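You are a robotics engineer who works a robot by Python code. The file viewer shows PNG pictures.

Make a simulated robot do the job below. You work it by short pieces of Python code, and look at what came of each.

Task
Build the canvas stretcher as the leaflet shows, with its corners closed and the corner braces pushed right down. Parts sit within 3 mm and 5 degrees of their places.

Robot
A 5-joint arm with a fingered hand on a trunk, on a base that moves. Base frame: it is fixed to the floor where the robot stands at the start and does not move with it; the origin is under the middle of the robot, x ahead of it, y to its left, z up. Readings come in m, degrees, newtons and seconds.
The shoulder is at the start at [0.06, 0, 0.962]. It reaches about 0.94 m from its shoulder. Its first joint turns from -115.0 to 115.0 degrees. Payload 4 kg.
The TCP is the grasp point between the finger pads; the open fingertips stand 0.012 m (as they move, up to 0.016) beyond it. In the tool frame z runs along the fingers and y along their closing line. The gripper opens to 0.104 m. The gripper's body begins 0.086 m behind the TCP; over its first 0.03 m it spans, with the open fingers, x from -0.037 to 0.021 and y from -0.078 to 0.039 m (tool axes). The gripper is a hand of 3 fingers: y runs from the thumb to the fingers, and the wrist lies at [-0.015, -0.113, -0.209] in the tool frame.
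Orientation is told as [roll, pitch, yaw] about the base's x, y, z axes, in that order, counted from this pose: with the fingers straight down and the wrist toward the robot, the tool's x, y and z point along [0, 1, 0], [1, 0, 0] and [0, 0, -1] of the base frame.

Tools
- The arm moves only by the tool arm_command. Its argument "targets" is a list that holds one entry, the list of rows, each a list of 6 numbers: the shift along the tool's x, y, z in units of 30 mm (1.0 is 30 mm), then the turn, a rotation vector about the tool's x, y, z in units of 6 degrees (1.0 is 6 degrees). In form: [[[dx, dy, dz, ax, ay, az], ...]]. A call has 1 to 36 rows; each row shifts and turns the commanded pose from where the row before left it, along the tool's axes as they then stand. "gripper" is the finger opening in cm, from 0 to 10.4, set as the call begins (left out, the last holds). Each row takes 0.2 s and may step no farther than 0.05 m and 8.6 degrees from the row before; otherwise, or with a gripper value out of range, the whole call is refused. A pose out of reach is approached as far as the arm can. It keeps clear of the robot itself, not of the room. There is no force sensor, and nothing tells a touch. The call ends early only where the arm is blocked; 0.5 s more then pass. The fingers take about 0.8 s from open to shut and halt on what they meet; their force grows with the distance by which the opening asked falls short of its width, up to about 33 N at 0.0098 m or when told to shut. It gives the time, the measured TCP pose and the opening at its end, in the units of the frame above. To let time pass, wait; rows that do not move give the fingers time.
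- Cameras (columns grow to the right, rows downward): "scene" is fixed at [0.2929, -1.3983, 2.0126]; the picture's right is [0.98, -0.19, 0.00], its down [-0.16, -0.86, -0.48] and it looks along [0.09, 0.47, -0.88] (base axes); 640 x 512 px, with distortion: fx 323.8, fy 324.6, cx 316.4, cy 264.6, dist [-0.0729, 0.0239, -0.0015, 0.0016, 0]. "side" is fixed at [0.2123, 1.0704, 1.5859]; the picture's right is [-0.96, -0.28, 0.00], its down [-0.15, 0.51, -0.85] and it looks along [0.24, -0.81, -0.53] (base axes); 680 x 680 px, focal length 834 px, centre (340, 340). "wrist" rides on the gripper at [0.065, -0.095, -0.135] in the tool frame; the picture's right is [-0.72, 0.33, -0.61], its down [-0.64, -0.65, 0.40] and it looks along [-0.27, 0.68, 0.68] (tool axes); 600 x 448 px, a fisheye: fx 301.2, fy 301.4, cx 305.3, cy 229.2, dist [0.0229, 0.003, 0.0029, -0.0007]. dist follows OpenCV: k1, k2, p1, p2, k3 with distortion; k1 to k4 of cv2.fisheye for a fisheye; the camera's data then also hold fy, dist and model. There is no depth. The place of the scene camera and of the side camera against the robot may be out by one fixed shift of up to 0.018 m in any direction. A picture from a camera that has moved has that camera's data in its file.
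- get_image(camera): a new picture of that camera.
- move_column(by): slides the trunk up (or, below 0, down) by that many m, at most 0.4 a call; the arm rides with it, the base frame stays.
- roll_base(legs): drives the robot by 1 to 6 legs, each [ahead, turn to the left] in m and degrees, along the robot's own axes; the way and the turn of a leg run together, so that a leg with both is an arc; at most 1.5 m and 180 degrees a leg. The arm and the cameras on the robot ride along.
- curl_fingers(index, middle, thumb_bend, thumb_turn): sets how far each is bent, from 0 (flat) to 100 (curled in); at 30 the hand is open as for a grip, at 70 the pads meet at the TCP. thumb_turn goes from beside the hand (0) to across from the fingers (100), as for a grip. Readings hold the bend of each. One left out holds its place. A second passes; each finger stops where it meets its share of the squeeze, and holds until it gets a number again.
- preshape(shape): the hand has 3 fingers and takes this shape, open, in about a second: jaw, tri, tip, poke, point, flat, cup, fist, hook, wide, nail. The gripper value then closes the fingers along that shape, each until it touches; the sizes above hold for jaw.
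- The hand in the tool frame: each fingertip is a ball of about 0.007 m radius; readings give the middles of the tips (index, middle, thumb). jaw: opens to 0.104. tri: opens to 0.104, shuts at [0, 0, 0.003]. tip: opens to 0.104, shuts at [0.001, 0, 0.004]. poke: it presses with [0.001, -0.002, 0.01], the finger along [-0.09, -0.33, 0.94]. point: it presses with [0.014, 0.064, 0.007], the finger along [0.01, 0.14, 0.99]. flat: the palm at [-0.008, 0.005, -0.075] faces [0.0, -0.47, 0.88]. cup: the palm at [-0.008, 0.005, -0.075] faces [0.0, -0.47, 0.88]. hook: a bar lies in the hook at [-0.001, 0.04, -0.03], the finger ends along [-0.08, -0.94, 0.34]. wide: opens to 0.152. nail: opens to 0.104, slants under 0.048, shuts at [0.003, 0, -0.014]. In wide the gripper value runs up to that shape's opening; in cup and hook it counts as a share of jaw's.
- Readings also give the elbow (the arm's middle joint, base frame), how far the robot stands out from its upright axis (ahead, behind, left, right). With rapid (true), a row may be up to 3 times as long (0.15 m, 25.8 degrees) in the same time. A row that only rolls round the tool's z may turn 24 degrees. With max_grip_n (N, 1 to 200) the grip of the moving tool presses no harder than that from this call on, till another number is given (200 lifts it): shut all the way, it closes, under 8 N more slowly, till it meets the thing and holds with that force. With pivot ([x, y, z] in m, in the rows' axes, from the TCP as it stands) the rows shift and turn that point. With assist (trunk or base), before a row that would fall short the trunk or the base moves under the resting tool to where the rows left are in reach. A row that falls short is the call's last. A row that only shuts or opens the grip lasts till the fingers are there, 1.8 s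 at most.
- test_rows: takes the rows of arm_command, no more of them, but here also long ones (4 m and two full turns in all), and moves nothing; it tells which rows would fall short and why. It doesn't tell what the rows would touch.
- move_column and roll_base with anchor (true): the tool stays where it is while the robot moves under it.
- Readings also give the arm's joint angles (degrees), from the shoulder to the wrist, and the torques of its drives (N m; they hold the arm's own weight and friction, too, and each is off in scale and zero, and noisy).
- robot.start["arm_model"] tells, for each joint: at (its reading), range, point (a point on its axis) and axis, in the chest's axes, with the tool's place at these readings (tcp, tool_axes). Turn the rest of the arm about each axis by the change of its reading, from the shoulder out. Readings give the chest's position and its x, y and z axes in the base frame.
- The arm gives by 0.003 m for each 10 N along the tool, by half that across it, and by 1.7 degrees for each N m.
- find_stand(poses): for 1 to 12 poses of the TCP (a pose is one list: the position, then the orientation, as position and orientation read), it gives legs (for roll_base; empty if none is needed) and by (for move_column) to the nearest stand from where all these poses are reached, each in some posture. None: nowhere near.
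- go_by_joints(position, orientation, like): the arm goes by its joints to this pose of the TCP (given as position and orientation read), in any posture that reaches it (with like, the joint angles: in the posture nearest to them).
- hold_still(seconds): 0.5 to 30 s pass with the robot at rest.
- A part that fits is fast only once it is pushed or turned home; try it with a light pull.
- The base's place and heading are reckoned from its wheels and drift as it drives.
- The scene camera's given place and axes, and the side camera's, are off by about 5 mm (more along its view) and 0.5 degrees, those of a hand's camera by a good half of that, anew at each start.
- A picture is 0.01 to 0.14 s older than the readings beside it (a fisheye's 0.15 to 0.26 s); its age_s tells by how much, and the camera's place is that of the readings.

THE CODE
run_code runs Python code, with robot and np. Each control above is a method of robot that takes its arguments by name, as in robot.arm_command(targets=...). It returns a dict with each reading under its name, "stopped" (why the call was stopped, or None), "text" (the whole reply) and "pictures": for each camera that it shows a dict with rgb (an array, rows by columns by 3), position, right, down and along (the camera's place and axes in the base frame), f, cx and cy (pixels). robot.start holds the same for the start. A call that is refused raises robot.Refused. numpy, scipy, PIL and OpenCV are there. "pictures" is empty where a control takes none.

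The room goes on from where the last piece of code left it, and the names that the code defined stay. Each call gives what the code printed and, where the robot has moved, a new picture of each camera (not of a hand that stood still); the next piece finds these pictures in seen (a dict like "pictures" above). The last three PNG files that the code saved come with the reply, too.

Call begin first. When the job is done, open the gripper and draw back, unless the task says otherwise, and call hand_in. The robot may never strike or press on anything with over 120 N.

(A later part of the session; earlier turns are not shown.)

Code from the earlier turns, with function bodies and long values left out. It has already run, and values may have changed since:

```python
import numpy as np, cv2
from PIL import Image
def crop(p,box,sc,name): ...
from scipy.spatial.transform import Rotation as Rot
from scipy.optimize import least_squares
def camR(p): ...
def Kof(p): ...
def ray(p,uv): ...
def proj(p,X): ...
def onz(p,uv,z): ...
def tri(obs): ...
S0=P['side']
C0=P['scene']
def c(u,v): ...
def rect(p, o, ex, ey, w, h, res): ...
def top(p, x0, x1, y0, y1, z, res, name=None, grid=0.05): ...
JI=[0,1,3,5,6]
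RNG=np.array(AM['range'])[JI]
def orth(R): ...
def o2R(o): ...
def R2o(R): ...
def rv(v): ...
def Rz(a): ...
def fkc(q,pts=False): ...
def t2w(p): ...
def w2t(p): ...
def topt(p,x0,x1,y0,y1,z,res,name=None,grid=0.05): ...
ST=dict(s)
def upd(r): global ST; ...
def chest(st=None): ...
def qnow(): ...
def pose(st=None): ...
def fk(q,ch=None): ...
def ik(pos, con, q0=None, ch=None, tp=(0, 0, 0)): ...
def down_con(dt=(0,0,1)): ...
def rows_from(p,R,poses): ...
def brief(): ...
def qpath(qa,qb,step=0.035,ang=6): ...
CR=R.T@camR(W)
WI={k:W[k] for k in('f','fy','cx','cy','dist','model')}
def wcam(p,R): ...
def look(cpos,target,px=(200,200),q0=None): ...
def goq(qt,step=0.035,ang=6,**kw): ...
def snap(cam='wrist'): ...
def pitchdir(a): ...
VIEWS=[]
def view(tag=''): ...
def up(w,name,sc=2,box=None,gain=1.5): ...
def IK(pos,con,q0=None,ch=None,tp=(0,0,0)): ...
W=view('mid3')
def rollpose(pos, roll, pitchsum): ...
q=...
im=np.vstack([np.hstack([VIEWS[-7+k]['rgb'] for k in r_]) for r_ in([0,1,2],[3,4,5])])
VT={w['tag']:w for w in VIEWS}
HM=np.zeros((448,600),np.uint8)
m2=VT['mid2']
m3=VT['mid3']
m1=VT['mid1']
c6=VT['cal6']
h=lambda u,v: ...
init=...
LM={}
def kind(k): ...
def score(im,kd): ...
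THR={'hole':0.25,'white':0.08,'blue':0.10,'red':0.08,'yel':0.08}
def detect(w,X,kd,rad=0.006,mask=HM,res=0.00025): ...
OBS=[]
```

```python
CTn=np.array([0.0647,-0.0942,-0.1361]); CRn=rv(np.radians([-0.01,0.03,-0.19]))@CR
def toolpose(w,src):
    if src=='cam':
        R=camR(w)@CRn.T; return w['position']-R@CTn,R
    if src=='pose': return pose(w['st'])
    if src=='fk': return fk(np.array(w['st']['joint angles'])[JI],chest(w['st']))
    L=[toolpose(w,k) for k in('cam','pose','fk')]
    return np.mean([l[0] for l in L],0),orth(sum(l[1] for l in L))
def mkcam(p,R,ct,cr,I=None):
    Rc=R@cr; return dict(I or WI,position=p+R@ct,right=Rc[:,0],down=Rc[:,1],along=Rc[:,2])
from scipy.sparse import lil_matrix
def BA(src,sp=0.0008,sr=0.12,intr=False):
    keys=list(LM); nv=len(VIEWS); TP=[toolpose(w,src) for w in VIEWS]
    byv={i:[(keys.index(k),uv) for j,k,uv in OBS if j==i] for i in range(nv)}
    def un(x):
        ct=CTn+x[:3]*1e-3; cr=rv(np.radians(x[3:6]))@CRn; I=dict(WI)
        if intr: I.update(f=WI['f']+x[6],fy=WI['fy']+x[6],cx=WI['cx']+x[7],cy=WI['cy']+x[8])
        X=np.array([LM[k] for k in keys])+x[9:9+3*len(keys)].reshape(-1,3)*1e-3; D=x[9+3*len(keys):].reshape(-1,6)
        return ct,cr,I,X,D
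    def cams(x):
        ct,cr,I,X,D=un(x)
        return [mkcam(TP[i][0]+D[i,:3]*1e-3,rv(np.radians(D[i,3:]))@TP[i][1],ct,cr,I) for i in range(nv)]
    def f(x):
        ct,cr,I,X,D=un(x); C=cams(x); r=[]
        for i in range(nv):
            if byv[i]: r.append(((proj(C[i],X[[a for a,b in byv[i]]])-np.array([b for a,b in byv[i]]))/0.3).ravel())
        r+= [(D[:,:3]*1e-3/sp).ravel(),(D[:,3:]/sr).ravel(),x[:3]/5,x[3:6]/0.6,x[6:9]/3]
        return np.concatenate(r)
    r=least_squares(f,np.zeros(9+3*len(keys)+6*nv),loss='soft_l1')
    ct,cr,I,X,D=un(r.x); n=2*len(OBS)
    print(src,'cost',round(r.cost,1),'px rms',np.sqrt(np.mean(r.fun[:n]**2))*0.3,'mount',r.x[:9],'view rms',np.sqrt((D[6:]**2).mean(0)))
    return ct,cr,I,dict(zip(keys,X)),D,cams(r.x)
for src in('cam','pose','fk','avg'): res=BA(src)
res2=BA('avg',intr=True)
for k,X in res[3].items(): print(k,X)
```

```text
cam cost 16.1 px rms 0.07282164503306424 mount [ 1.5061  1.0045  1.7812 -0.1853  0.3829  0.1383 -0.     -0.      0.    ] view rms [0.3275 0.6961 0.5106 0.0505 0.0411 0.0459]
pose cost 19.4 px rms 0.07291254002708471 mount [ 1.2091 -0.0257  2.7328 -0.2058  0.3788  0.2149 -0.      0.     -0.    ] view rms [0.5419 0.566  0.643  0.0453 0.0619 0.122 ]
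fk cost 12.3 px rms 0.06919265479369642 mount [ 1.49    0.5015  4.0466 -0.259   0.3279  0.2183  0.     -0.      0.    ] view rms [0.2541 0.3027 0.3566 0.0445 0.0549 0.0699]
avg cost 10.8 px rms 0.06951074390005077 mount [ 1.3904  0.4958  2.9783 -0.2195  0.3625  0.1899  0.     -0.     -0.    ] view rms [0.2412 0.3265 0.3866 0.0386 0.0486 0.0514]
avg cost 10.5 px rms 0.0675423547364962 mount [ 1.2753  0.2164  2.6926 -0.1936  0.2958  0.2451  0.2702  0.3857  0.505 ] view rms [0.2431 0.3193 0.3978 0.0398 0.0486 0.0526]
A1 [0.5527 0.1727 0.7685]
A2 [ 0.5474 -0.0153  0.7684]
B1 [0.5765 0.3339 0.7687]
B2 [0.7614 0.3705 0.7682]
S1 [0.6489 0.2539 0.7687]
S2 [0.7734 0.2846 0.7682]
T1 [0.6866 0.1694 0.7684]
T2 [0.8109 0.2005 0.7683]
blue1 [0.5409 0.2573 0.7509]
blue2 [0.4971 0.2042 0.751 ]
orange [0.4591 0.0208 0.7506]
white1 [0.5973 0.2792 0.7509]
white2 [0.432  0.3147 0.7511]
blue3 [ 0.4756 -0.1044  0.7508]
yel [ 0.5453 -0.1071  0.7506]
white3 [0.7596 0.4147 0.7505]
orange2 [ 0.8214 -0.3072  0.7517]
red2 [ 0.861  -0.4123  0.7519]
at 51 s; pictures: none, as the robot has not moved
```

```python
CTc,CRc,_,LM,_,CAMS=BA('avg')
for w,c_ in zip(VIEWS,CAMS): w['cam']=dict(c_,rgb=w['rgb'])
sp={'A1':(20+800/3,360+316/3),'A2':(20+922/3,360+104/3),'B1':(20+628/3,360+535/3),'B2':(20+220/3,360+506/3),'S1':(20+554/3,360+385/3),'S2':(20+291/3,360+378/3),'T1':(20+556/3,360+262/3),'T2':(20+308/3,360+256/3),'blue1':(20+766/3,360+463/3),'blue2':(20+888/3,360+406/3),'orange':(20+1060/3,360+196/3),'white1':(20+636/3,360+471/3),'white2':(20+952/3,360+601/3),'blue3':(20+1086/3,360+63/3),'yel':(20+973/3,360+42/3),'white3':(20+177/3,360+606/3)}
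def adj(p,x):
    R=rv(np.radians(x[3:6]))@camR(p); return dict(p,position=p['position']+x[:3]*1e-3,right=R[:,0],down=R[:,1],along=R[:,2])
def pnp(p,X,uv,sp_=20,sr_=1.0,spx=0.3):
    f=lambda x:np.r_[((proj(adj(p,x),X)-uv)/spx).ravel(),x[:3]/sp_,x[3:]/sr_]
    r=least_squares(f,np.zeros(6),loss='soft_l1'); return adj(p,r.x),r.x,np.sqrt(np.mean(r.fun[:-6]**2))*spx
S1_,x,e=pnp(S0,np.array([LM[k] for k in sp]),np.array(list(sp.values()))-0.33); print(x,e)
ob={k:detect(S1_,LM[k],kind(k),rad=0.004) for k in sp}; ob={k:v for k,v in ob.items() if v is not None}
SC,x,e=pnp(S0,np.array([LM[k] for k in ob]),np.array(list(ob.values()))); print(x,e,list(ob))
def side(p=None): 
    p=p or snap('side'); return dict(SC,rgb=p['rgb'])
ZT=0.7508
fl=onz(SC,(444,614),ZT)[0]; fr=onz(SC,(431,256),ZT)[0]; print(fl,fr,np.degrees(np.arctan2(*(fl-fr)[:2]*[-1,1])))
a=topt(VT['cal0']['cam'],-0.03,0.2,-0.35,0.04,ZT,0.0005); b=topt(VT['mid1']['cam'],-0.03,0.2,-1.02,-0.35,ZT,0.0005)
Image.fromarray(np.clip(np.hstack([a,b])*1.5,0,255).astype(np.uint8)).save('a.png')
a=topt(VT['mid3']['cam'],0.15,0.56,-0.33,-0.03,0.7685,0.0004)
Image.fromarray(np.clip(a*1.5,0,255).astype(np.uint8)).save('b.png')
```

```text
avg cost 10.8 px rms 0.06951074390005077 mount [ 1.3904  0.4958  2.9783 -0.2195  0.3625  0.1899  0.     -0.     -0.    ] view rms [0.2412 0.3265 0.3866 0.0386 0.0486 0.0514]
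[-6.1066 -8.6009  5.6067  0.1834  0.0884  0.0838] 0.17895321504808184
[-5.4481 -7.915   4.7424  0.1443  0.0858  0.0434] 0.09580016054000733 ['A1', 'A2', 'B1', 'B2', 'S1', 'S2', 'T1', 'T2', 'blue1', 'blue2', 'orange', 'white1', 'white2', 'blue3', 'yel', 'white3']
[0.2791 0.3617 0.7508] [ 0.4877 -0.6073  0.7508] 12.14625384772625
at 51 s; pictures: b.png
```

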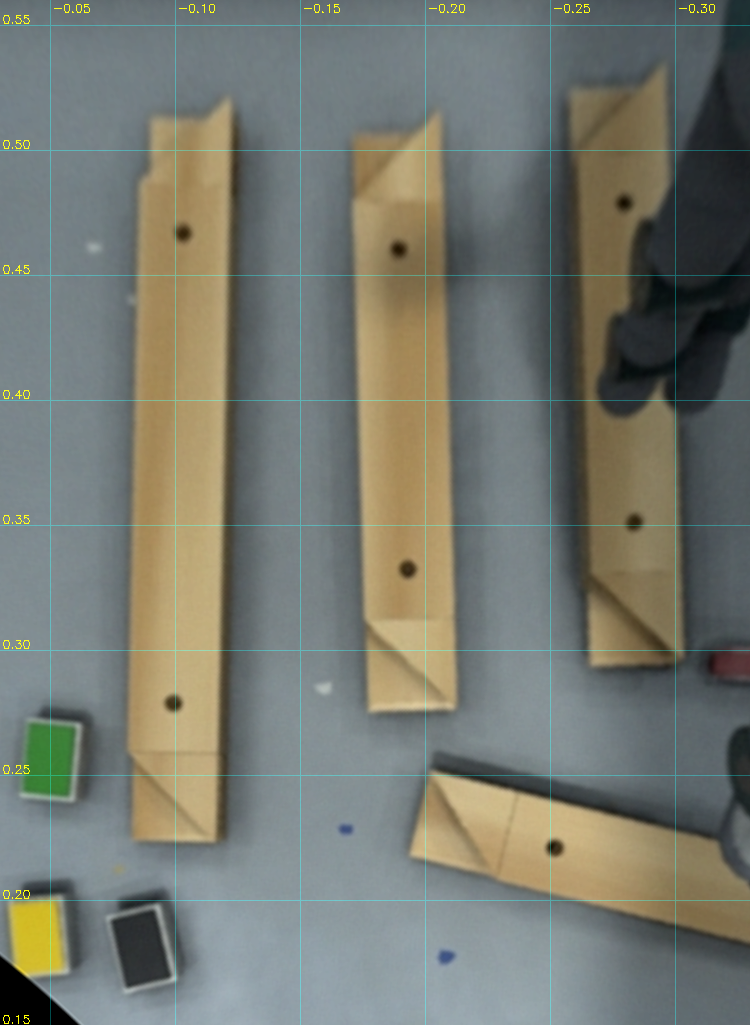

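```python
TA=12.15; TR=Rz(TA); TO=np.array([0.2791,0.3617,0])
LT={k:w2t(v) for k,v in LM.items()}
for k,v in LT.items(): print(k,v)
q=IK([0.46,0.10,0.86],down_con(pitchdir(-10))); goq(q)
Z=[[[0,0,0,0,0,0]]*4]
FT={};FI={}
for sh in('jaw','tri','tip','nail'):
    upd(robot.preshape(shape=sh))
    for g in(10.4,9,7.5,6,4.8,3.6,2.4,1.2,0):
        r=upd(robot.arm_command(targets=Z,gripper=g)); FT[sh,g]=np.array(r['fingertips']); print(sh,g,r['gripper_width'],r['bend'],(FT[sh,g]*1000).round(1).tolist())
        if g in(7.5,3.6,0): FI[sh,g]=snap()['rgb']
upd(robot.preshape(shape='jaw'))
def tcam(): return mkcam(np.zeros(3),np.eye(3),CTc,CRc)
def drawtips(im,tips,box=(220,170,400,410),sc=3):
    im=cv2.resize(np.clip(im[box[1]:box[3],box[0]:box[2]]*1.7,0,255).astype(np.uint8),None,fx=sc,fy=sc,interpolation=cv2.INTER_CUBIC)
    for t in tips:
        d=t-CTc; d/=np.linalg.norm(d); a=np.cross(d,[1,0,0]); a/=np.linalg.norm(a); b=np.cross(d,a)
        th=np.linspace(0,2*np.pi,24); uv=proj(tcam(),t+0.007*(np.outer(np.cos(th),a)+np.outer(np.sin(th),b)))
        for u,v in (uv-box[:2]+0.5)*sc-0.5: cv2.circle(im,(int(round(u)),int(round(v))),1,(255,0,0),-1)
    return im
for j,g in enumerate((7.5,3.6,0)):
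    Image.fromarray(np.hstack([drawtips(FI[sh,g],FT[sh,g]) for sh in('jaw','tip','nail')])).save('abc'[j]+'.png')
```

```text
A1 [ 0.2277 -0.2424  0.7685]
A2 [ 0.183  -0.425   0.7684]
B1 [ 0.2849 -0.0898  0.7687]
B2 [ 0.4734 -0.0929  0.7682]
S1 [ 0.3388 -0.1832  0.7687]
S2 [ 0.467  -0.1794  0.7682]
T1 [ 0.3579 -0.2738  0.7684]
T2 [ 0.4859 -0.2695  0.7683]
blue1 [ 0.2339 -0.1572  0.7509]
blue2 [ 0.18   -0.1998  0.751 ]
orange [ 0.1043 -0.3711  0.7506]
white1 [ 0.2937 -0.1477  0.7509]
white2 [ 0.1395 -0.0782  0.7511]
blue3 [ 0.094  -0.4971  0.7508]
yel [ 0.1615 -0.5143  0.7506]
white3 [ 0.4808 -0.0494  0.7505]
orange2 [ 0.3893 -0.768   0.7517]
red2 [ 0.406  -0.8792  0.7519]
err [0.0002 0.0006 0.0009] [ 0.0206 -0.0979 -0.1375]
jaw 10.4 0.1034 [30.0, 30.0, 30.0, 97.0] [[6.1, 57.8, 3.1], [-10.9, 58.5, 3.7], [0.2, -58.4, 2.1]]
jaw 9 0.0893 [36.0, 36.0, 35.0, 98.0] [[5.7, 51.9, 4.2], [-10.7, 51.1, 3.4], [0.2, -52.1, 2.8]]
jaw 7.5 0.0745 [41.0, 41.0, 42.0, 99.0] [[5.4, 45.1, 3.9], [-11.0, 44.0, 4.3], [0.5, -46.3, 3.4]]
jaw 6 0.06 [47.0, 47.0, 48.0, 100.0] [[6.1, 37.5, 4.5], [-11.6, 37.2, 4.3], [-0.2, -37.3, 2.9]]
jaw 4.8 0.0475 [51.0, 52.0, 53.0, 100.0] [[6.0, 30.4, 3.8], [-11.5, 30.4, 3.8], [-0.4, -31.6, 2.4]]
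jaw 3.6 0.0363 [56.0, 56.0, 56.0, 100.0] [[6.5, 24.7, 3.4], [-11.4, 24.6, 4.2], [-0.2, -26.4, 3.1]]
jaw 2.4 0.0223 [60.0, 61.0, 62.0, 100.0] [[6.2, 18.7, 4.0], [-12.1, 18.1, 3.7], [0.2, -20.2, 2.8]]
jaw 1.2 0.0117 [65.0, 65.0, 66.0, 100.0] [[5.9, 13.1, 3.3], [-11.7, 14.3, 4.0], [-0.7, -14.3, 3.1]]
jaw 0 0.0 [70.0, 71.0, 70.0, 100.0] [[6.6, 4.1, 4.0], [-8.3, 3.1, 3.3], [0.1, -1.3, 2.6]]
tri 10.4 0.1029 [31.0, 30.0, 30.0, 97.0] [[7.3, 57.2, 4.2], [-8.5, 58.3, 3.9], [0.8, -58.9, 1.9]]
tri 9 0.0916 [36.0, 36.0, 36.0, 98.0] [[8.0, 47.0, 5.3], [-8.3, 52.2, 4.2], [-0.1, -53.2, 2.5]]
tri 7.5 0.0755 [41.0, 41.0, 41.0, 99.0] [[9.3, 44.9, 4.0], [-9.2, 43.8, 4.0], [-0.6, -44.6, 3.4]]
tri 6 0.0612 [47.0, 47.0, 47.0, 100.0] [[8.4, 37.0, 4.6], [-9.2, 36.8, 3.9], [0.4, -38.6, 3.8]]
tri 4.8 0.0482 [51.0, 52.0, 52.0, 100.0] [[7.6, 31.2, 3.8], [-9.1, 32.3, 4.0], [-0.7, -31.8, 3.3]]
tri 3.6 0.0356 [56.0, 56.0, 56.0, 100.0] [[9.0, 24.5, 3.8], [-9.0, 24.7, 3.3], [-0.6, -25.8, 3.3]]
tri 2.4 0.0246 [61.0, 61.0, 60.0, 100.0] [[9.2, 20.0, 3.3], [-8.9, 19.0, 4.4], [-0.1, -20.1, 3.1]]
tri 1.2 0.0108 [65.0, 66.0, 66.0, 100.0] [[8.7, 13.0, 4.3], [-8.2, 12.5, 3.7], [-0.1, -14.3, 2.8]]
tri 0 0.0 [71.0, 71.0, 71.0, 100.0] [[7.8, 0.7, 3.2], [-9.3, 3.4, 2.2], [-0.1, 4.4, 0.0]]
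tip 10.4 0.0984 [30.0, 93.0, 34.0, 98.0] [[-0.3, 58.3, 2.2], [-9.5, -3.4, -47.3], [-0.8, -58.7, 1.9]]
tip 9 0.0886 [35.0, 93.0, 36.0, 98.0] [[0.3, 51.7, 3.0], [-9.5, -3.4, -47.3], [0.7, -52.6, 3.2]]
tip 7.5 0.0744 [41.0, 93.0, 41.0, 100.0] [[0.4, 43.6, 3.7], [-9.5, -3.4, -47.3], [0.1, -45.2, 3.3]]
tip 6 0.0598 [47.0, 93.0, 47.0, 100.0] [[0.7, 36.8, 4.3], [-9.3, -3.6, -47.1], [0.2, -37.4, 3.6]]
tip 4.8 0.047 [51.0, 93.0, 52.0, 100.0] [[-0.6, 31.0, 4.0], [-9.3, -3.6, -47.1], [0.2, -31.7, 2.7]]
tip 3.6 0.0336 [55.0, 93.0, 57.0, 100.0] [[0.2, 24.6, 4.2], [-9.3, -3.6, -47.1], [0.6, -26.0, 2.8]]
tip 2.4 0.0234 [61.0, 93.0, 62.0, 100.0] [[0.3, 17.8, 3.7], [-9.3, -3.6, -47.1], [0.1, -20.1, 3.4]]
tip 1.2 0.0105 [64.0, 93.0, 66.0, 100.0] [[-0.4, 13.1, 3.9], [-9.3, -3.6, -47.1], [1.1, -14.2, 3.3]]
tip 0 0.0 [76.0, 97.0, 72.0, 100.0] [[4.0, -11.8, -2.9], [-9.0, -3.8, -54.6], [-5.4, 7.3, -2.1]]
nail 10.4 0.0948 [33.0, 93.0, 34.0, 97.0] [[0.3, 53.9, 3.3], [-9.4, -3.8, -47.2], [0.3, -59.1, 2.1]]
nail 9 0.0935 [34.0, 94.0, 35.0, 98.0] [[0.3, 51.9, 4.5], [-8.1, -4.1, -50.2], [-0.1, -52.1, 3.1]]
nail 7.5 0.0725 [41.0, 93.0, 42.0, 100.0] [[-0.1, 44.8, 4.0], [-8.4, -4.3, -47.4], [-0.3, -44.1, 3.2]]
nail 6 0.0599 [50.0, 93.0, 38.0, 100.0] [[-0.3, 37.3, -5.3], [-8.4, -4.3, -47.4], [0.6, -38.5, -6.4]]
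nail 4.8 0.0487 [60.0, 93.0, 38.0, 100.0] [[1.2, 29.6, -13.6], [-8.4, -4.3, -47.4], [0.0, -31.4, -13.8]]
nail 3.6 0.0361 [67.0, 93.0, 47.0, 100.0] [[2.1, 24.9, -14.1], [-8.4, -4.3, -47.4], [1.9, -25.9, -14.6]]
nail 2.4 0.0246 [71.0, 93.0, 50.0, 100.0] [[2.3, 19.3, -14.4], [-8.4, -4.3, -47.4], [1.9, -20.1, -15.2]]
nail 1.2 0.0117 [74.0, 93.0, 50.0, 100.0] [[3.3, 12.9, -14.0], [-9.1, -3.8, -47.6], [1.9, -13.5, -14.3]]
nail 0 0.0 [77.0, 100.0, 51.0, 100.0] [[5.5, 3.9, -14.3], [-8.0, -4.4, -57.5], [1.8, -5.8, -14.8]]
at 110 s; pictures: scene, wrist, side, a.png, b.png, c.png
```

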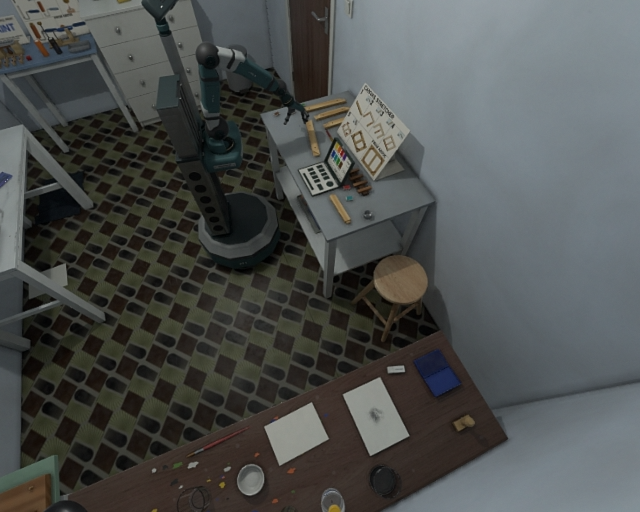

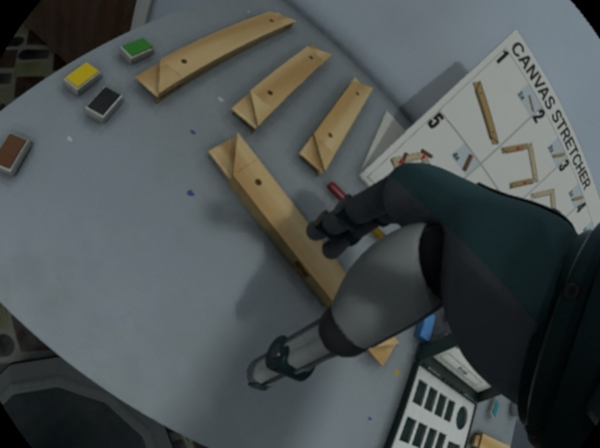

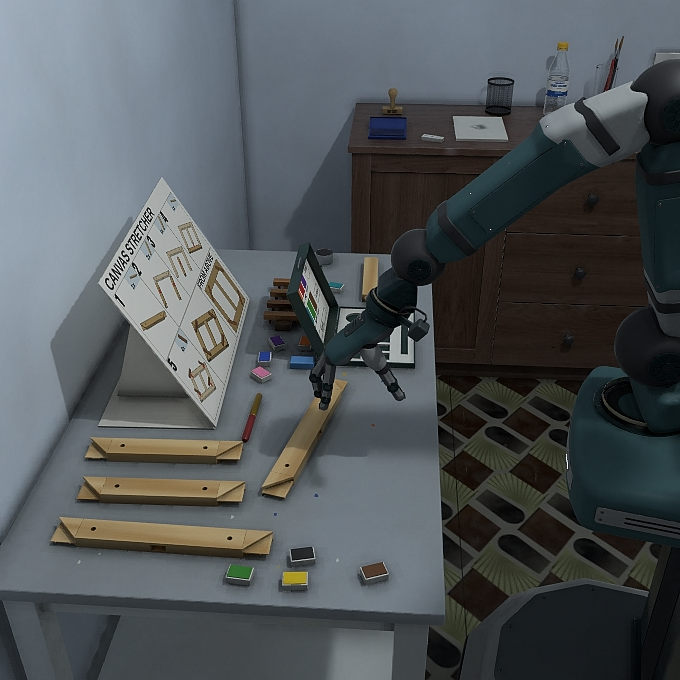

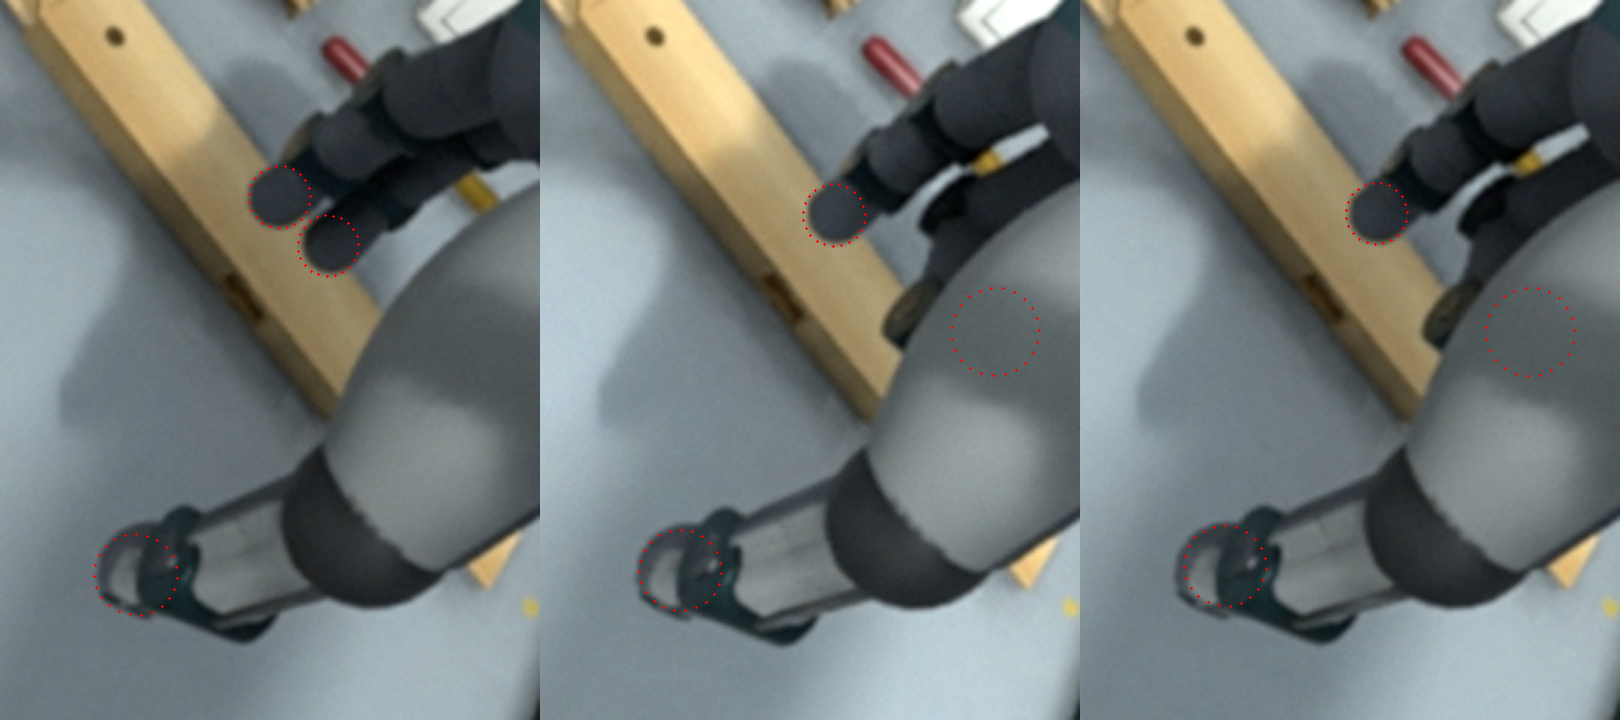

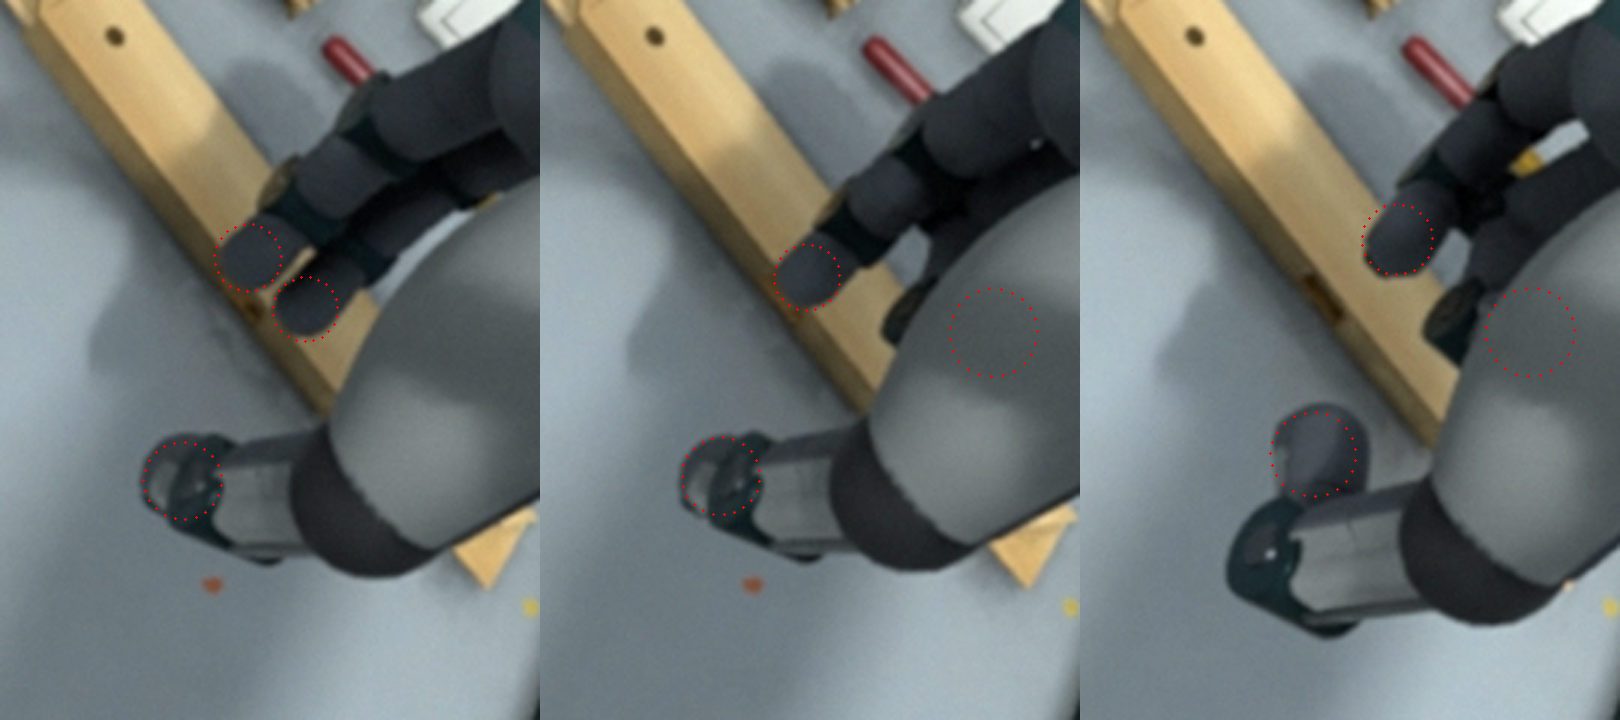

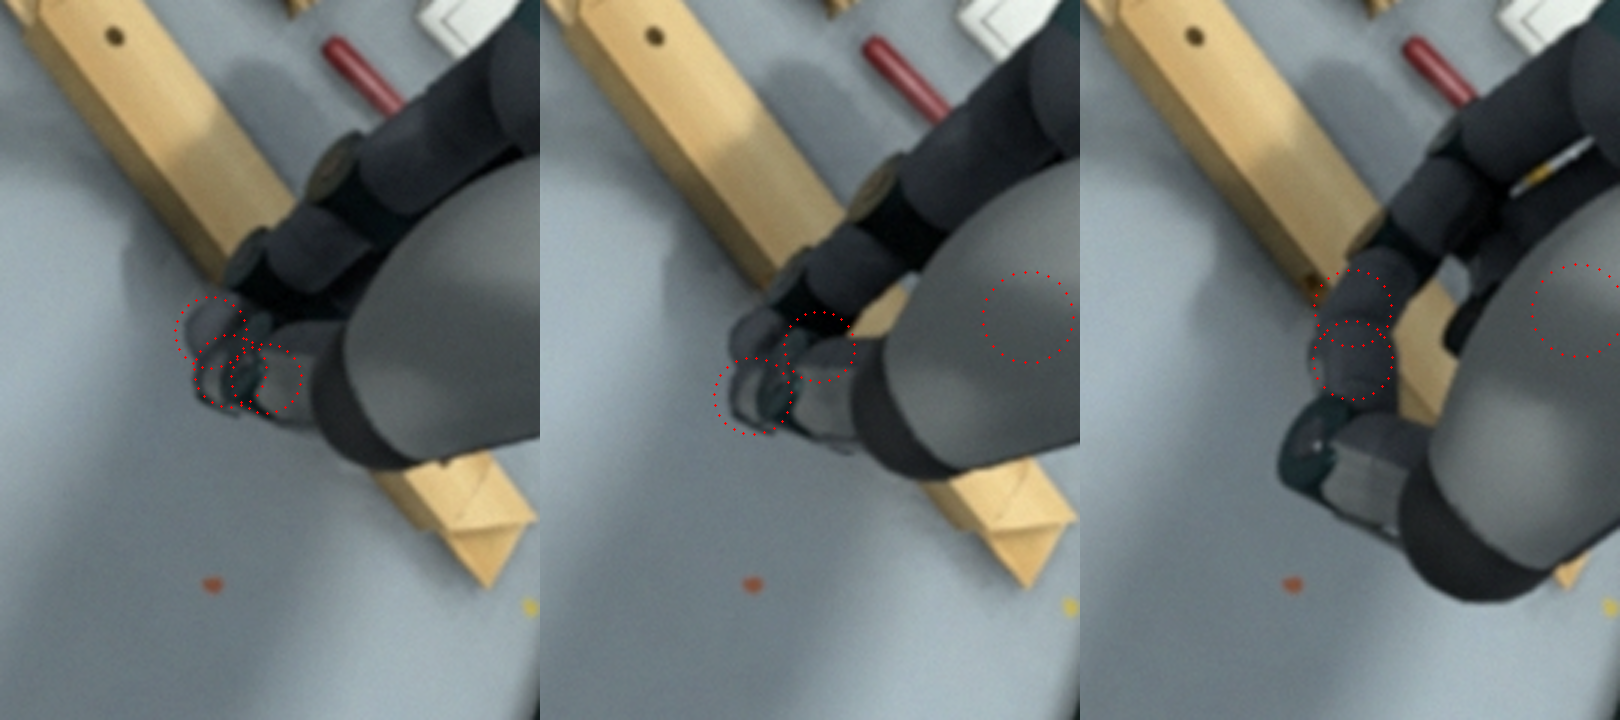

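```python
# ---- table-frame infrastructure
def camT(c_):
    d=dict(c_); d['position']=w2t(c_['position'])
    for k in('right','down','along'): d[k]=np.array(c_[k])@TR
    return d
SCT=camT(SC); CCT=camT(C0)
for w in VIEWS: w['T']=camT(w['cam'])
ODO=[TR.T.copy(),-TO@TR]   # table = R*odo + t
def o2t(p,R): return ODO[0]@p+ODO[1],ODO[0]@R
def chT(st=None): return o2t(*chest(st))
def fkT(q,ch=None): return fk(q,ch or chT())
def baseT():
    x,y,h=ST['robot x, y, heading']; p,R=o2t(np.array([x,y,0]),Rz(h)); return np.array([p[0],p[1],np.degrees(np.arctan2(R[1,0],R[0,0]))])
def side(): return dict(SCT,rgb=snap('side')['rgb'])
def scene(): return dict(CCT,rgb=snap('scene')['rgb'])
def hsv(im): return cv2.cvtColor(im,cv2.COLOR_RGB2HSV).astype(float)
PANH={'green':(45,70),'yellow':(20,32),'brown':(3,16),'pink':(155,175),'teal':(85,97),'red':(174,184),'bluep':(110,122)}
def pan(w,X,name,rad=0.012,mask=HM,res=0.0005):
    uv=proj(w,X)[0]; H,Wd=w['rgb'].shape[:2]
    cs=proj(w,np.array(X)+np.array([[1,1,0],[1,-1,0],[-1,1,0],[-1,-1,0]])*0.013)
    for u,v in cs:
        if not(1<u<Wd-2 and 1<v<H-2): return None
        if w.get('model')=='fisheye' and (np.hypot(u-305,v-229)>325 or (mask is not None and mask[int(v),int(u)])): return None
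    half=rad+0.018; im=rect(w,np.array(X)-[half,half,0],[1,0,0],[0,1,0],2*half,2*half,res); hs=hsv(cv2.GaussianBlur(im,(0,0),1))
    lo,hi=PANH[name]; hh=(hs[...,0]-lo)%180<=hi-lo
    m=(hh&(hs[...,1]>(150 if name=='yellow' else 60))&(hs[...,2]>20)).astype(np.uint8)
    n,lab,st_,cen=cv2.connectedComponentsWithStats(m); best=None
    for i in range(1,n):
        a=st_[i,4]*res*res*1e6; d=np.linalg.norm(cen[i]*res-half)
        if 300<a<750 and d<rad and(best is None or d<best[0]): best=(d,i,a)
    if best is None: return None
    return proj(w,np.array(X)+np.r_[cen[best[1]]*res-half,0])[0]
PANS={}
for nm,g in {'green':(0.254,-0.038),'yellow':(0.185,-0.034),'brown':(0.086,-0.052),'pink':(0.297,-0.49),'teal':(0.19,-0.805),'red':(0.2,-0.74),'bluep':(0.298,-0.538)}.items():
    ob=[]
    for w in VIEWS:
        uv=pan(w['T'],[g[0],g[1],0.763],nm,rad=0.02)
        if uv is not None: ob.append((w['T'],uv))
    if len(ob)>1:
        X,e=tri(ob); PANS[nm]=X; print(nm,X,e)
    else: print(nm,len(ob))
def tv(p,x0,x1,y0,y1,z,res,name=None,grid=0.05,gain=1.5,polys=()):
    im=np.clip(rect(p,[x1,y1,z],[0,-1,0],[-1,0,0],y1-y0,x1-x0,res)*float(gain),0,255).astype(np.uint8)
    ov=im.copy()
    if grid:
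        for x in np.arange(np.ceil(x0/grid)*grid,x1,grid):
            r=int(round((x1-x)/res)); cv2.line(ov,(0,r),(im.shape[1],r),(0,255,255),1); cv2.putText(im,'%.2f'%x,(2,r-2),0,0.4,(255,255,0),1)
        for y in np.arange(np.ceil(y0/grid)*grid,y1,grid):
            r=int(round((y1-y)/res)); cv2.line(ov,(r,0),(r,im.shape[0]),(0,255,255),1); cv2.putText(im,'%.2f'%y,(r+2,12),0,0.4,(255,255,0),1)
        im=cv2.addWeighted(im,0.8,ov,0.2,0)
    for pl in polys:
        pl=np.array(pl); pp=np.c_[(y1-pl[:,1])/res,(x1-pl[:,0])/res]
        cv2.polylines(im,[np.round(pp*16).astype(np.int32)],True,(255,0,0),1,cv2.LINE_AA,4)
    if name: Image.fromarray(im).save(name)
    return im
tv(VT['mid1']['T'],-0.02,0.45,-1.0,-0.25,0.763,0.0006,'a.png')
tv(VT['rack']['T'],0.05,0.42,-1.0,-0.6,0.785,0.0004,'b.png')
tv(VT['cal0']['T'],-0.03,0.32,-0.4,0.03,ZT,0.0004,'c.png'); print(baseT())
```

```text
green [ 0.2626 -0.0375  0.7639] [0.0001, 0.0001, 0.0, 0.0001, 0.0001]
yellow [ 0.1905 -0.0328  0.7635] [0.0001, 0.0, 0.0001, 0.0001]
brown [ 0.0898 -0.0532  0.7633] [0.0002, 0.0002, 0.0001, 0.0001, 0.0001]
pink [ 0.3064 -0.4911  0.7635] [0.0003, 0.0002, 0.0002, 0.0003, 0.0002, 0.0003]
teal [ 0.2008 -0.8194  0.7632] [0.0017, 0.0019, 0.0001, 0.0037]
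red 0
bluep [ 0.3092 -0.5472  0.7564] [0.0082, 0.0043, 0.005, 0.0017, 0.0027, 0.0009]
[ -0.3506  -0.2942 -12.05  ]
at 110 s; pictures: a.png, b.png, c.png
```

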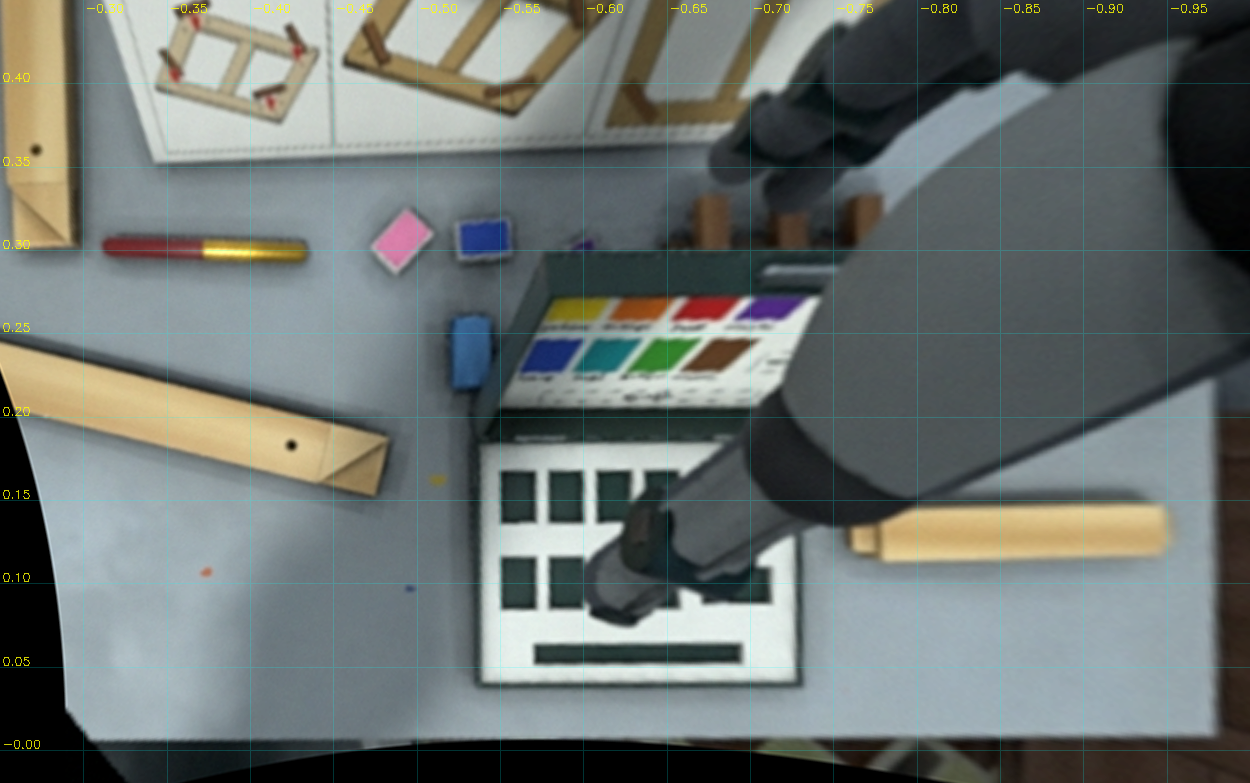

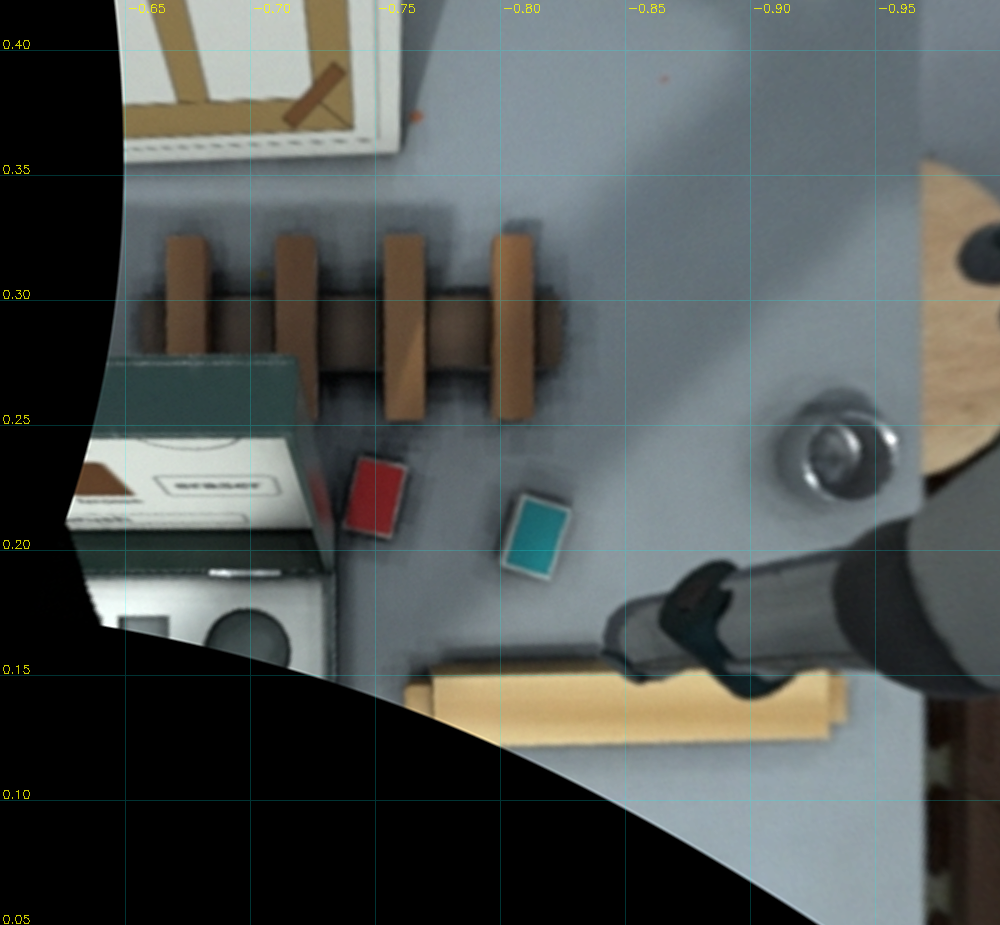

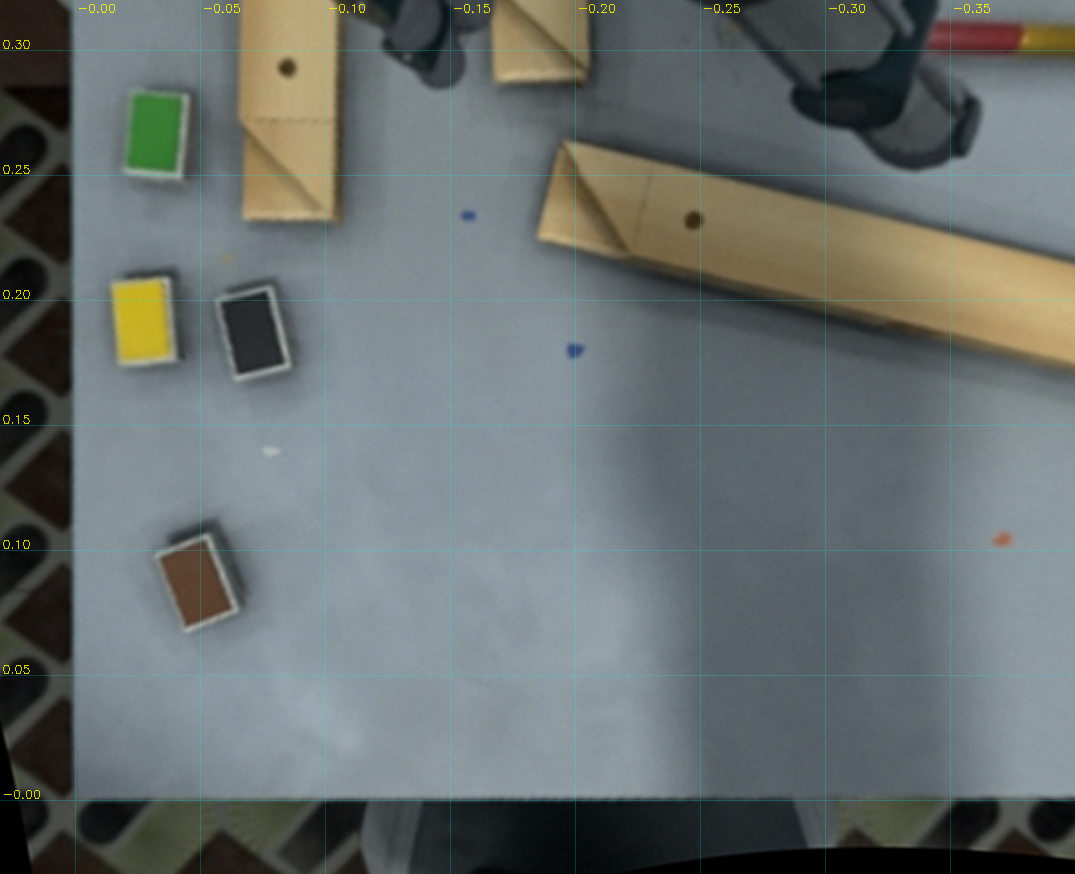

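```python
for k in('teal','bluep'): PANS.pop(k,None)
SPOTS={k:v.copy() for k,v in LT.items() if kind(k)!='hole'}
HOLES={k:v.copy() for k,v in LT.items() if kind(k)=='hole'}
ZB=0.7685
for v in HOLES.values(): v[2]=ZB
FIXED=set(HOLES)   # holes of bars that have not been moved since last measured
HM2=HM.copy(); cv2.fillPoly(HM2,[np.array([(345,183),(300,215),(272,280),(255,320),(238,372),(320,372),(360,245)])],1)
def curmask(): return HM if ST['gripper_width']>0.095 else HM2
def rawview():
    upd(robot.hold_still(seconds=0.5))
    w=dict(robot.get_image(camera='wrist')['pictures']['wrist']); w['st']=dict(ST); return w
def loc(w=None,wide=False,quiet=False,odo=None,mask=None):
    global WV,TOOL
    w=w or rawview(); p0,R0_=o2t(*toolpose(w,'avg')); mask=curmask() if mask is None else mask
    bp=np.r_[baseT()[:2],0]
    def mk(x):
        Rb=Rz(x[8]); p=Rb@(p0-bp)+bp+np.r_[x[6:8],0]*1e-3+x[:3]*1e-3; R=rv(np.radians(x[3:6]))@Rb@R0_
        return p,R
    def cm(x): return dict(mkcam(*mk(x),CTc,CRc),rgb=w['rgb'])
    x=np.zeros(9); sb=np.array([30,30,3.]) if wide else np.array([0.5,0.5,0.03])
    def solve(X,uv,sg,x):
        f=lambda x:np.r_[((proj(cm(x),X)-uv)/sg[:,None]).ravel(),x[:3]/0.5,x[3:6]/0.07,x[6:]/sb]
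        r=least_squares(f,x,loss='cauchy' if len(X)>2 else 'linear',f_scale=2.5); return r.x,np.linalg.norm(r.fun[:-9].reshape(-1,2),axis=1)*sg
    names=[];res=[]
    for stage in(([0.035,None],[0.012,0.008]) if wide else ())+([0.006,0.004],):
        c_=cm(x); X=[];uv=[];sg=[];names=[]
        for k,v in PANS.items():
            u=pan(c_,v,k,rad=stage[0],mask=mask)
            if u is not None: X.append(v);uv.append(u);sg.append(0.35);names.append(k)
        if stage[1]:
            for k,v in list(SPOTS.items())+[(k,HOLES[k]) for k in FIXED]:
                u=detect(c_,v,kind(k),rad=stage[1],mask=mask)
                if u is not None: X.append(v);uv.append(u);sg.append(0.2);names.append(k)
        if X: x,res=solve(np.array(X),np.array(uv),np.array(sg),x)
    TOOL=mk(x); WV=cm(x); WV['st']=w['st']; WV['tool']=TOOL; WV['raw']=w
    if (wide if odo is None else odo) and len(names)>=2:
        Rb=Rz(x[8]); ODO[1]=Rb@(ODO[1]-bp)+bp+np.r_[x[6:8],0]*1e-3; ODO[0]=Rb@ODO[0]
    if not quiet: print('loc n',len(names),'res',{n:round(float(r_),1) for n,r_ in zip(names,res) if r_>0.6},'corr',x.round(2),'tool',TOOL[0],R2o(TOOL[1]).round(2))
    return WV
def ycon(psi,el=0):
    d=np.array([np.cos(np.radians(psi))*np.cos(np.radians(el)),np.sin(np.radians(psi))*np.cos(np.radians(el)),np.sin(np.radians(el))])
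    return lambda R:R[:,1]-d
TIP=np.array([0,0,0.0035])
def IKT(pos,con,q0=None,tp=TIP,ch=None): return IK(pos,con,q0,ch or chT(),tp)
def runq(qs,**kw):
    # follow a list of joint vectors, as rows relative to the model pose
    ch=chT(); qa=qnow(); ps=[fk(qa,ch)]
    for q in qs:
        ps+=qpathT(qa,q,ch,kw.get('step',0.035),kw.get('ang',6))[1:]; qa=q
    kw.pop('step',0);kw.pop('ang',0)
    rows=rows_from(*ps[0],ps[1:])
    n=int(np.ceil(len(rows)/36)); m=int(np.ceil(len(rows)/n))
    for i in range(0,len(rows),m):
        r=upd(robot.arm_command(targets=[rows[i:i+m]],**kw))
        if r['stopped']: print('STOPPED',r['stopped']); print(r['text'][:400]); raise Exception('stopped')
    return r
def qpathT(qa,qb,ch,step,ang):
    n=1
    while True:
        ps=[fk(qa+(qb-qa)*i/n,ch) for i in range(n+1)]
        d=max(max(np.linalg.norm(ps[i+1][0]-ps[i][0])/step,np.degrees(np.linalg.norm(cv2.Rodrigues(ps[i][1].T@ps[i+1][1])[0]))/ang) for i in range(n))
        if d<=1: return ps
        n=max(n+1,int(n*d))
def tipnow(tp=TIP):
    p,R=fkT(qnow()); return p+R@tp
def yawof(R): return np.degrees(np.arctan2(R[1,1],R[0,1]))
def tiltof(R): return np.degrees(np.arcsin(R[2,0]))
def state():
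    p,R=fkT(qnow()); print('t',ST['clock'],'tip',(p+R@TIP).round(4),'yaw %.2f tilt %.2f el %.2f'%(yawof(R),tiltof(R),np.degrees(np.arcsin(R[2,1]))),'q',qnow(),'w',ST['gripper_width'],'tq',np.array(ST['joint torques'])[JI])
def wrap(a): return (a+180)%360-180
def liney(pos,psi=None,step=0.02,tp=TIP,**kw):
    # straight line, closing line kept level, yaw blended to psi
    p,R=fkT(qnow()); a=p+R@tp; y0=yawof(R); e0=np.degrees(np.arcsin(R[2,1])); psi=y0 if psi is None else y0+wrap(psi-y0); pos=np.array(pos,float)
    n=max(1,int(np.ceil(max(np.linalg.norm(pos-a)/step,abs(psi-y0)/(step*100))))); q=qnow(); qs=[]
    for i in range(1,n+1):
        t=i/n; q=IKT(a+(pos-a)*t,ycon(y0+(psi-y0)*t,e0*(1-t)),q,tp); qs.append(q)
    return runq(qs,**kw)
def grip(g,n=4,**kw): return upd(robot.arm_command(targets=[[[0]*6]*n],gripper=g,**kw))
BARS={'A':('A1','A2',0.30),'B':('B1','B2',0.30),'S':('S1','S2',0.24),'T':('T1','T2',0.24)}
def barpose(b):
    # centre, and direction (deg) of the outward normal (towards the outer, long edge)
    h1,h2=HOLES[BARS[b][0]],HOLES[BARS[b][1]]; d=h2-h1; ang=np.degrees(np.arctan2(d[1],d[0]))
    return (h1+h2)/2,wrap(ang+(90 if b=='A' else -90))
def setbar(b,c_,n):
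    L=BARS[b][2]-0.112; a=np.radians(n-(90 if b=='A' else -90)); d=np.array([np.cos(a),np.sin(a),0])*L/2; c_=np.array([c_[0],c_[1],ZB])
    HOLES[BARS[b][0]]=c_-d; HOLES[BARS[b][1]]=c_+d
def outline(b):
    c_,n=barpose(b); L=BARS[b][2]/2; R=Rz(n)
    return [c_+R@np.array(v) for v in([0.018,L,0],[0.018,-L,0],[-0.018,-L+0.036,0],[-0.018,L-0.036,0])]
for b in BARS: print(b,barpose(b),np.linalg.norm(HOLES[BARS[b][0]]-HOLES[BARS[b][1]]))
grip(10.4); loc()
cA,nA=barpose('A')
q=IKT([cA[0],cA[1],ZT+0.07],ycon(nA)); print(q); runq([q]); state(); loc(); state()
```

```text
A (array([ 0.2053, -0.3337,  0.7685]), np.float64(-13.753877882697509)) 0.18803451054967504
B (array([ 0.3791, -0.0914,  0.7685]), np.float64(-90.96789571546873)) 0.1884637361905591
S (array([ 0.4029, -0.1813,  0.7685]), np.float64(-88.27647304921379)) 0.1283012479642517
T (array([ 0.4219, -0.2716,  0.7685]), np.float64(-88.09903948870355)) 0.12806982623200752
loc n 16 res {} corr [-0.04  0.18 -0.26  0.03  0.02  0.01 -0.04  0.18  0.01] tool [ 0.1221 -0.2938  0.86  ] [ 0.03  9.92 -0.31]
[ -6.653   14.9769 125.4376   2.1302  10.3608]
t 113.9 tip [ 0.2061 -0.3335  0.823 ] yaw -13.50 tilt 6.06 el -0.32 q [ -6.7  14.9 124.9   3.1  10.1] w 0.098 tq [ -0.34 -18.53  -6.48  -0.84  -0.09]
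loc n 13 res {} corr [ 0.11 -0.23 -0.05 -0.04  0.    0.01  0.11 -0.23 -0.01] tool [ 0.2058 -0.3342  0.8256] [  5.98   0.33 -13.52]
t 114.5 tip [ 0.2051 -0.3343  0.8227] yaw -13.52 tilt 6.00 el -0.32 q [ -6.6  14.8 125.1   3.   10. ] w 0.098 tq [ -1.06 -18.43  -6.49  -0.78  -0.02]
at 115 s; pictures: scene, wrist, side
```

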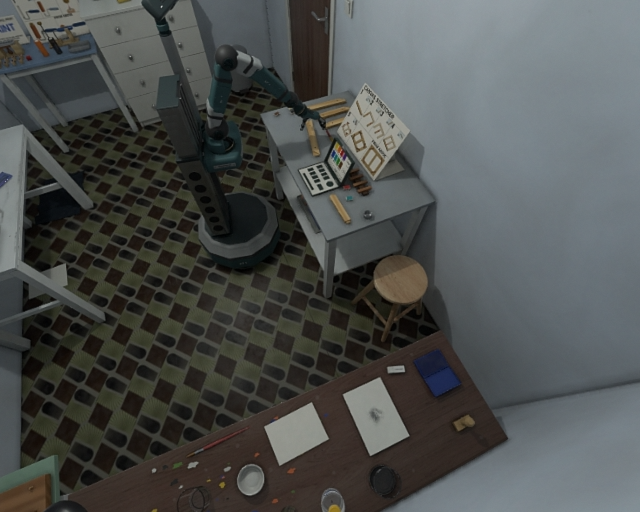

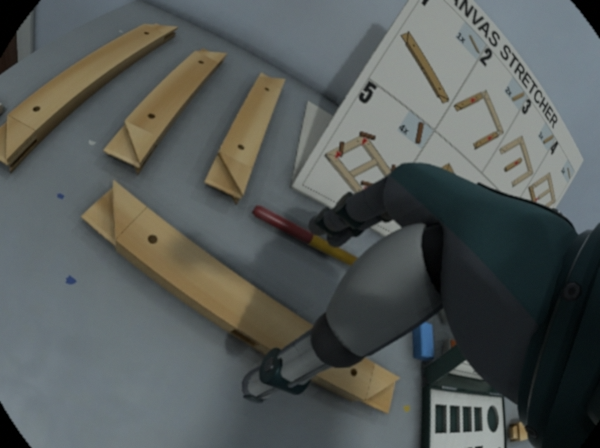

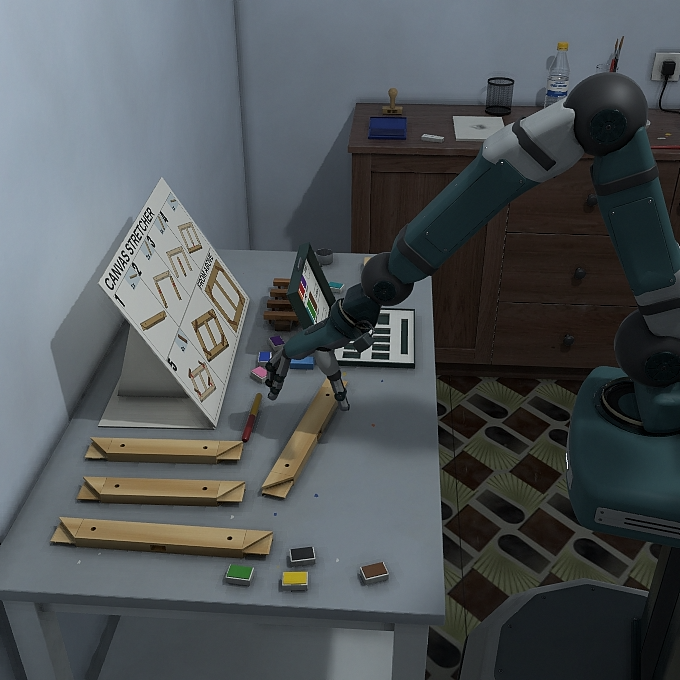

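```python
up(WV,'a.png',6,(70,110,270,270),1.7)
gp=cA+Rz(nA)@np.array([0,0.025,0])
grip(6.0)
liney([gp[0],gp[1],ZT+0.035],nA); state()
liney([gp[0],gp[1],ZT+0.0115],nA,step=0.008); loc(); state()
up(WV,'b.png',5,(30,100,290,330),1.7)
```

```text
t 119.8 tip [ 0.212  -0.3099  0.7839] yaw -13.93 tilt 8.40 el -0.01 q [ -9.2  20.6 125.7  -4.1  13.8] w 0.0581 tq [ -1.29 -20.05  -6.04  -0.93   0.  ]
loc n 10 res {} corr [-0.38  0.29 -0.33 -0.04  0.05 -0.06 -0.38  0.29 -0.  ] tool [ 0.2119 -0.3067  0.7785] [  8.28   1.13 -13.79]
t 121.5 tip [ 0.2123 -0.307   0.7759] yaw -13.70 tilt 8.33 el -1.12 q [ -9.6  22.1 124.8  -3.5  14. ] w 0.0584 tq [-2.92 -2.22  0.31  1.92 -0.33]
at 121 s; pictures: scene, wrist, side, a.png, b.png
```

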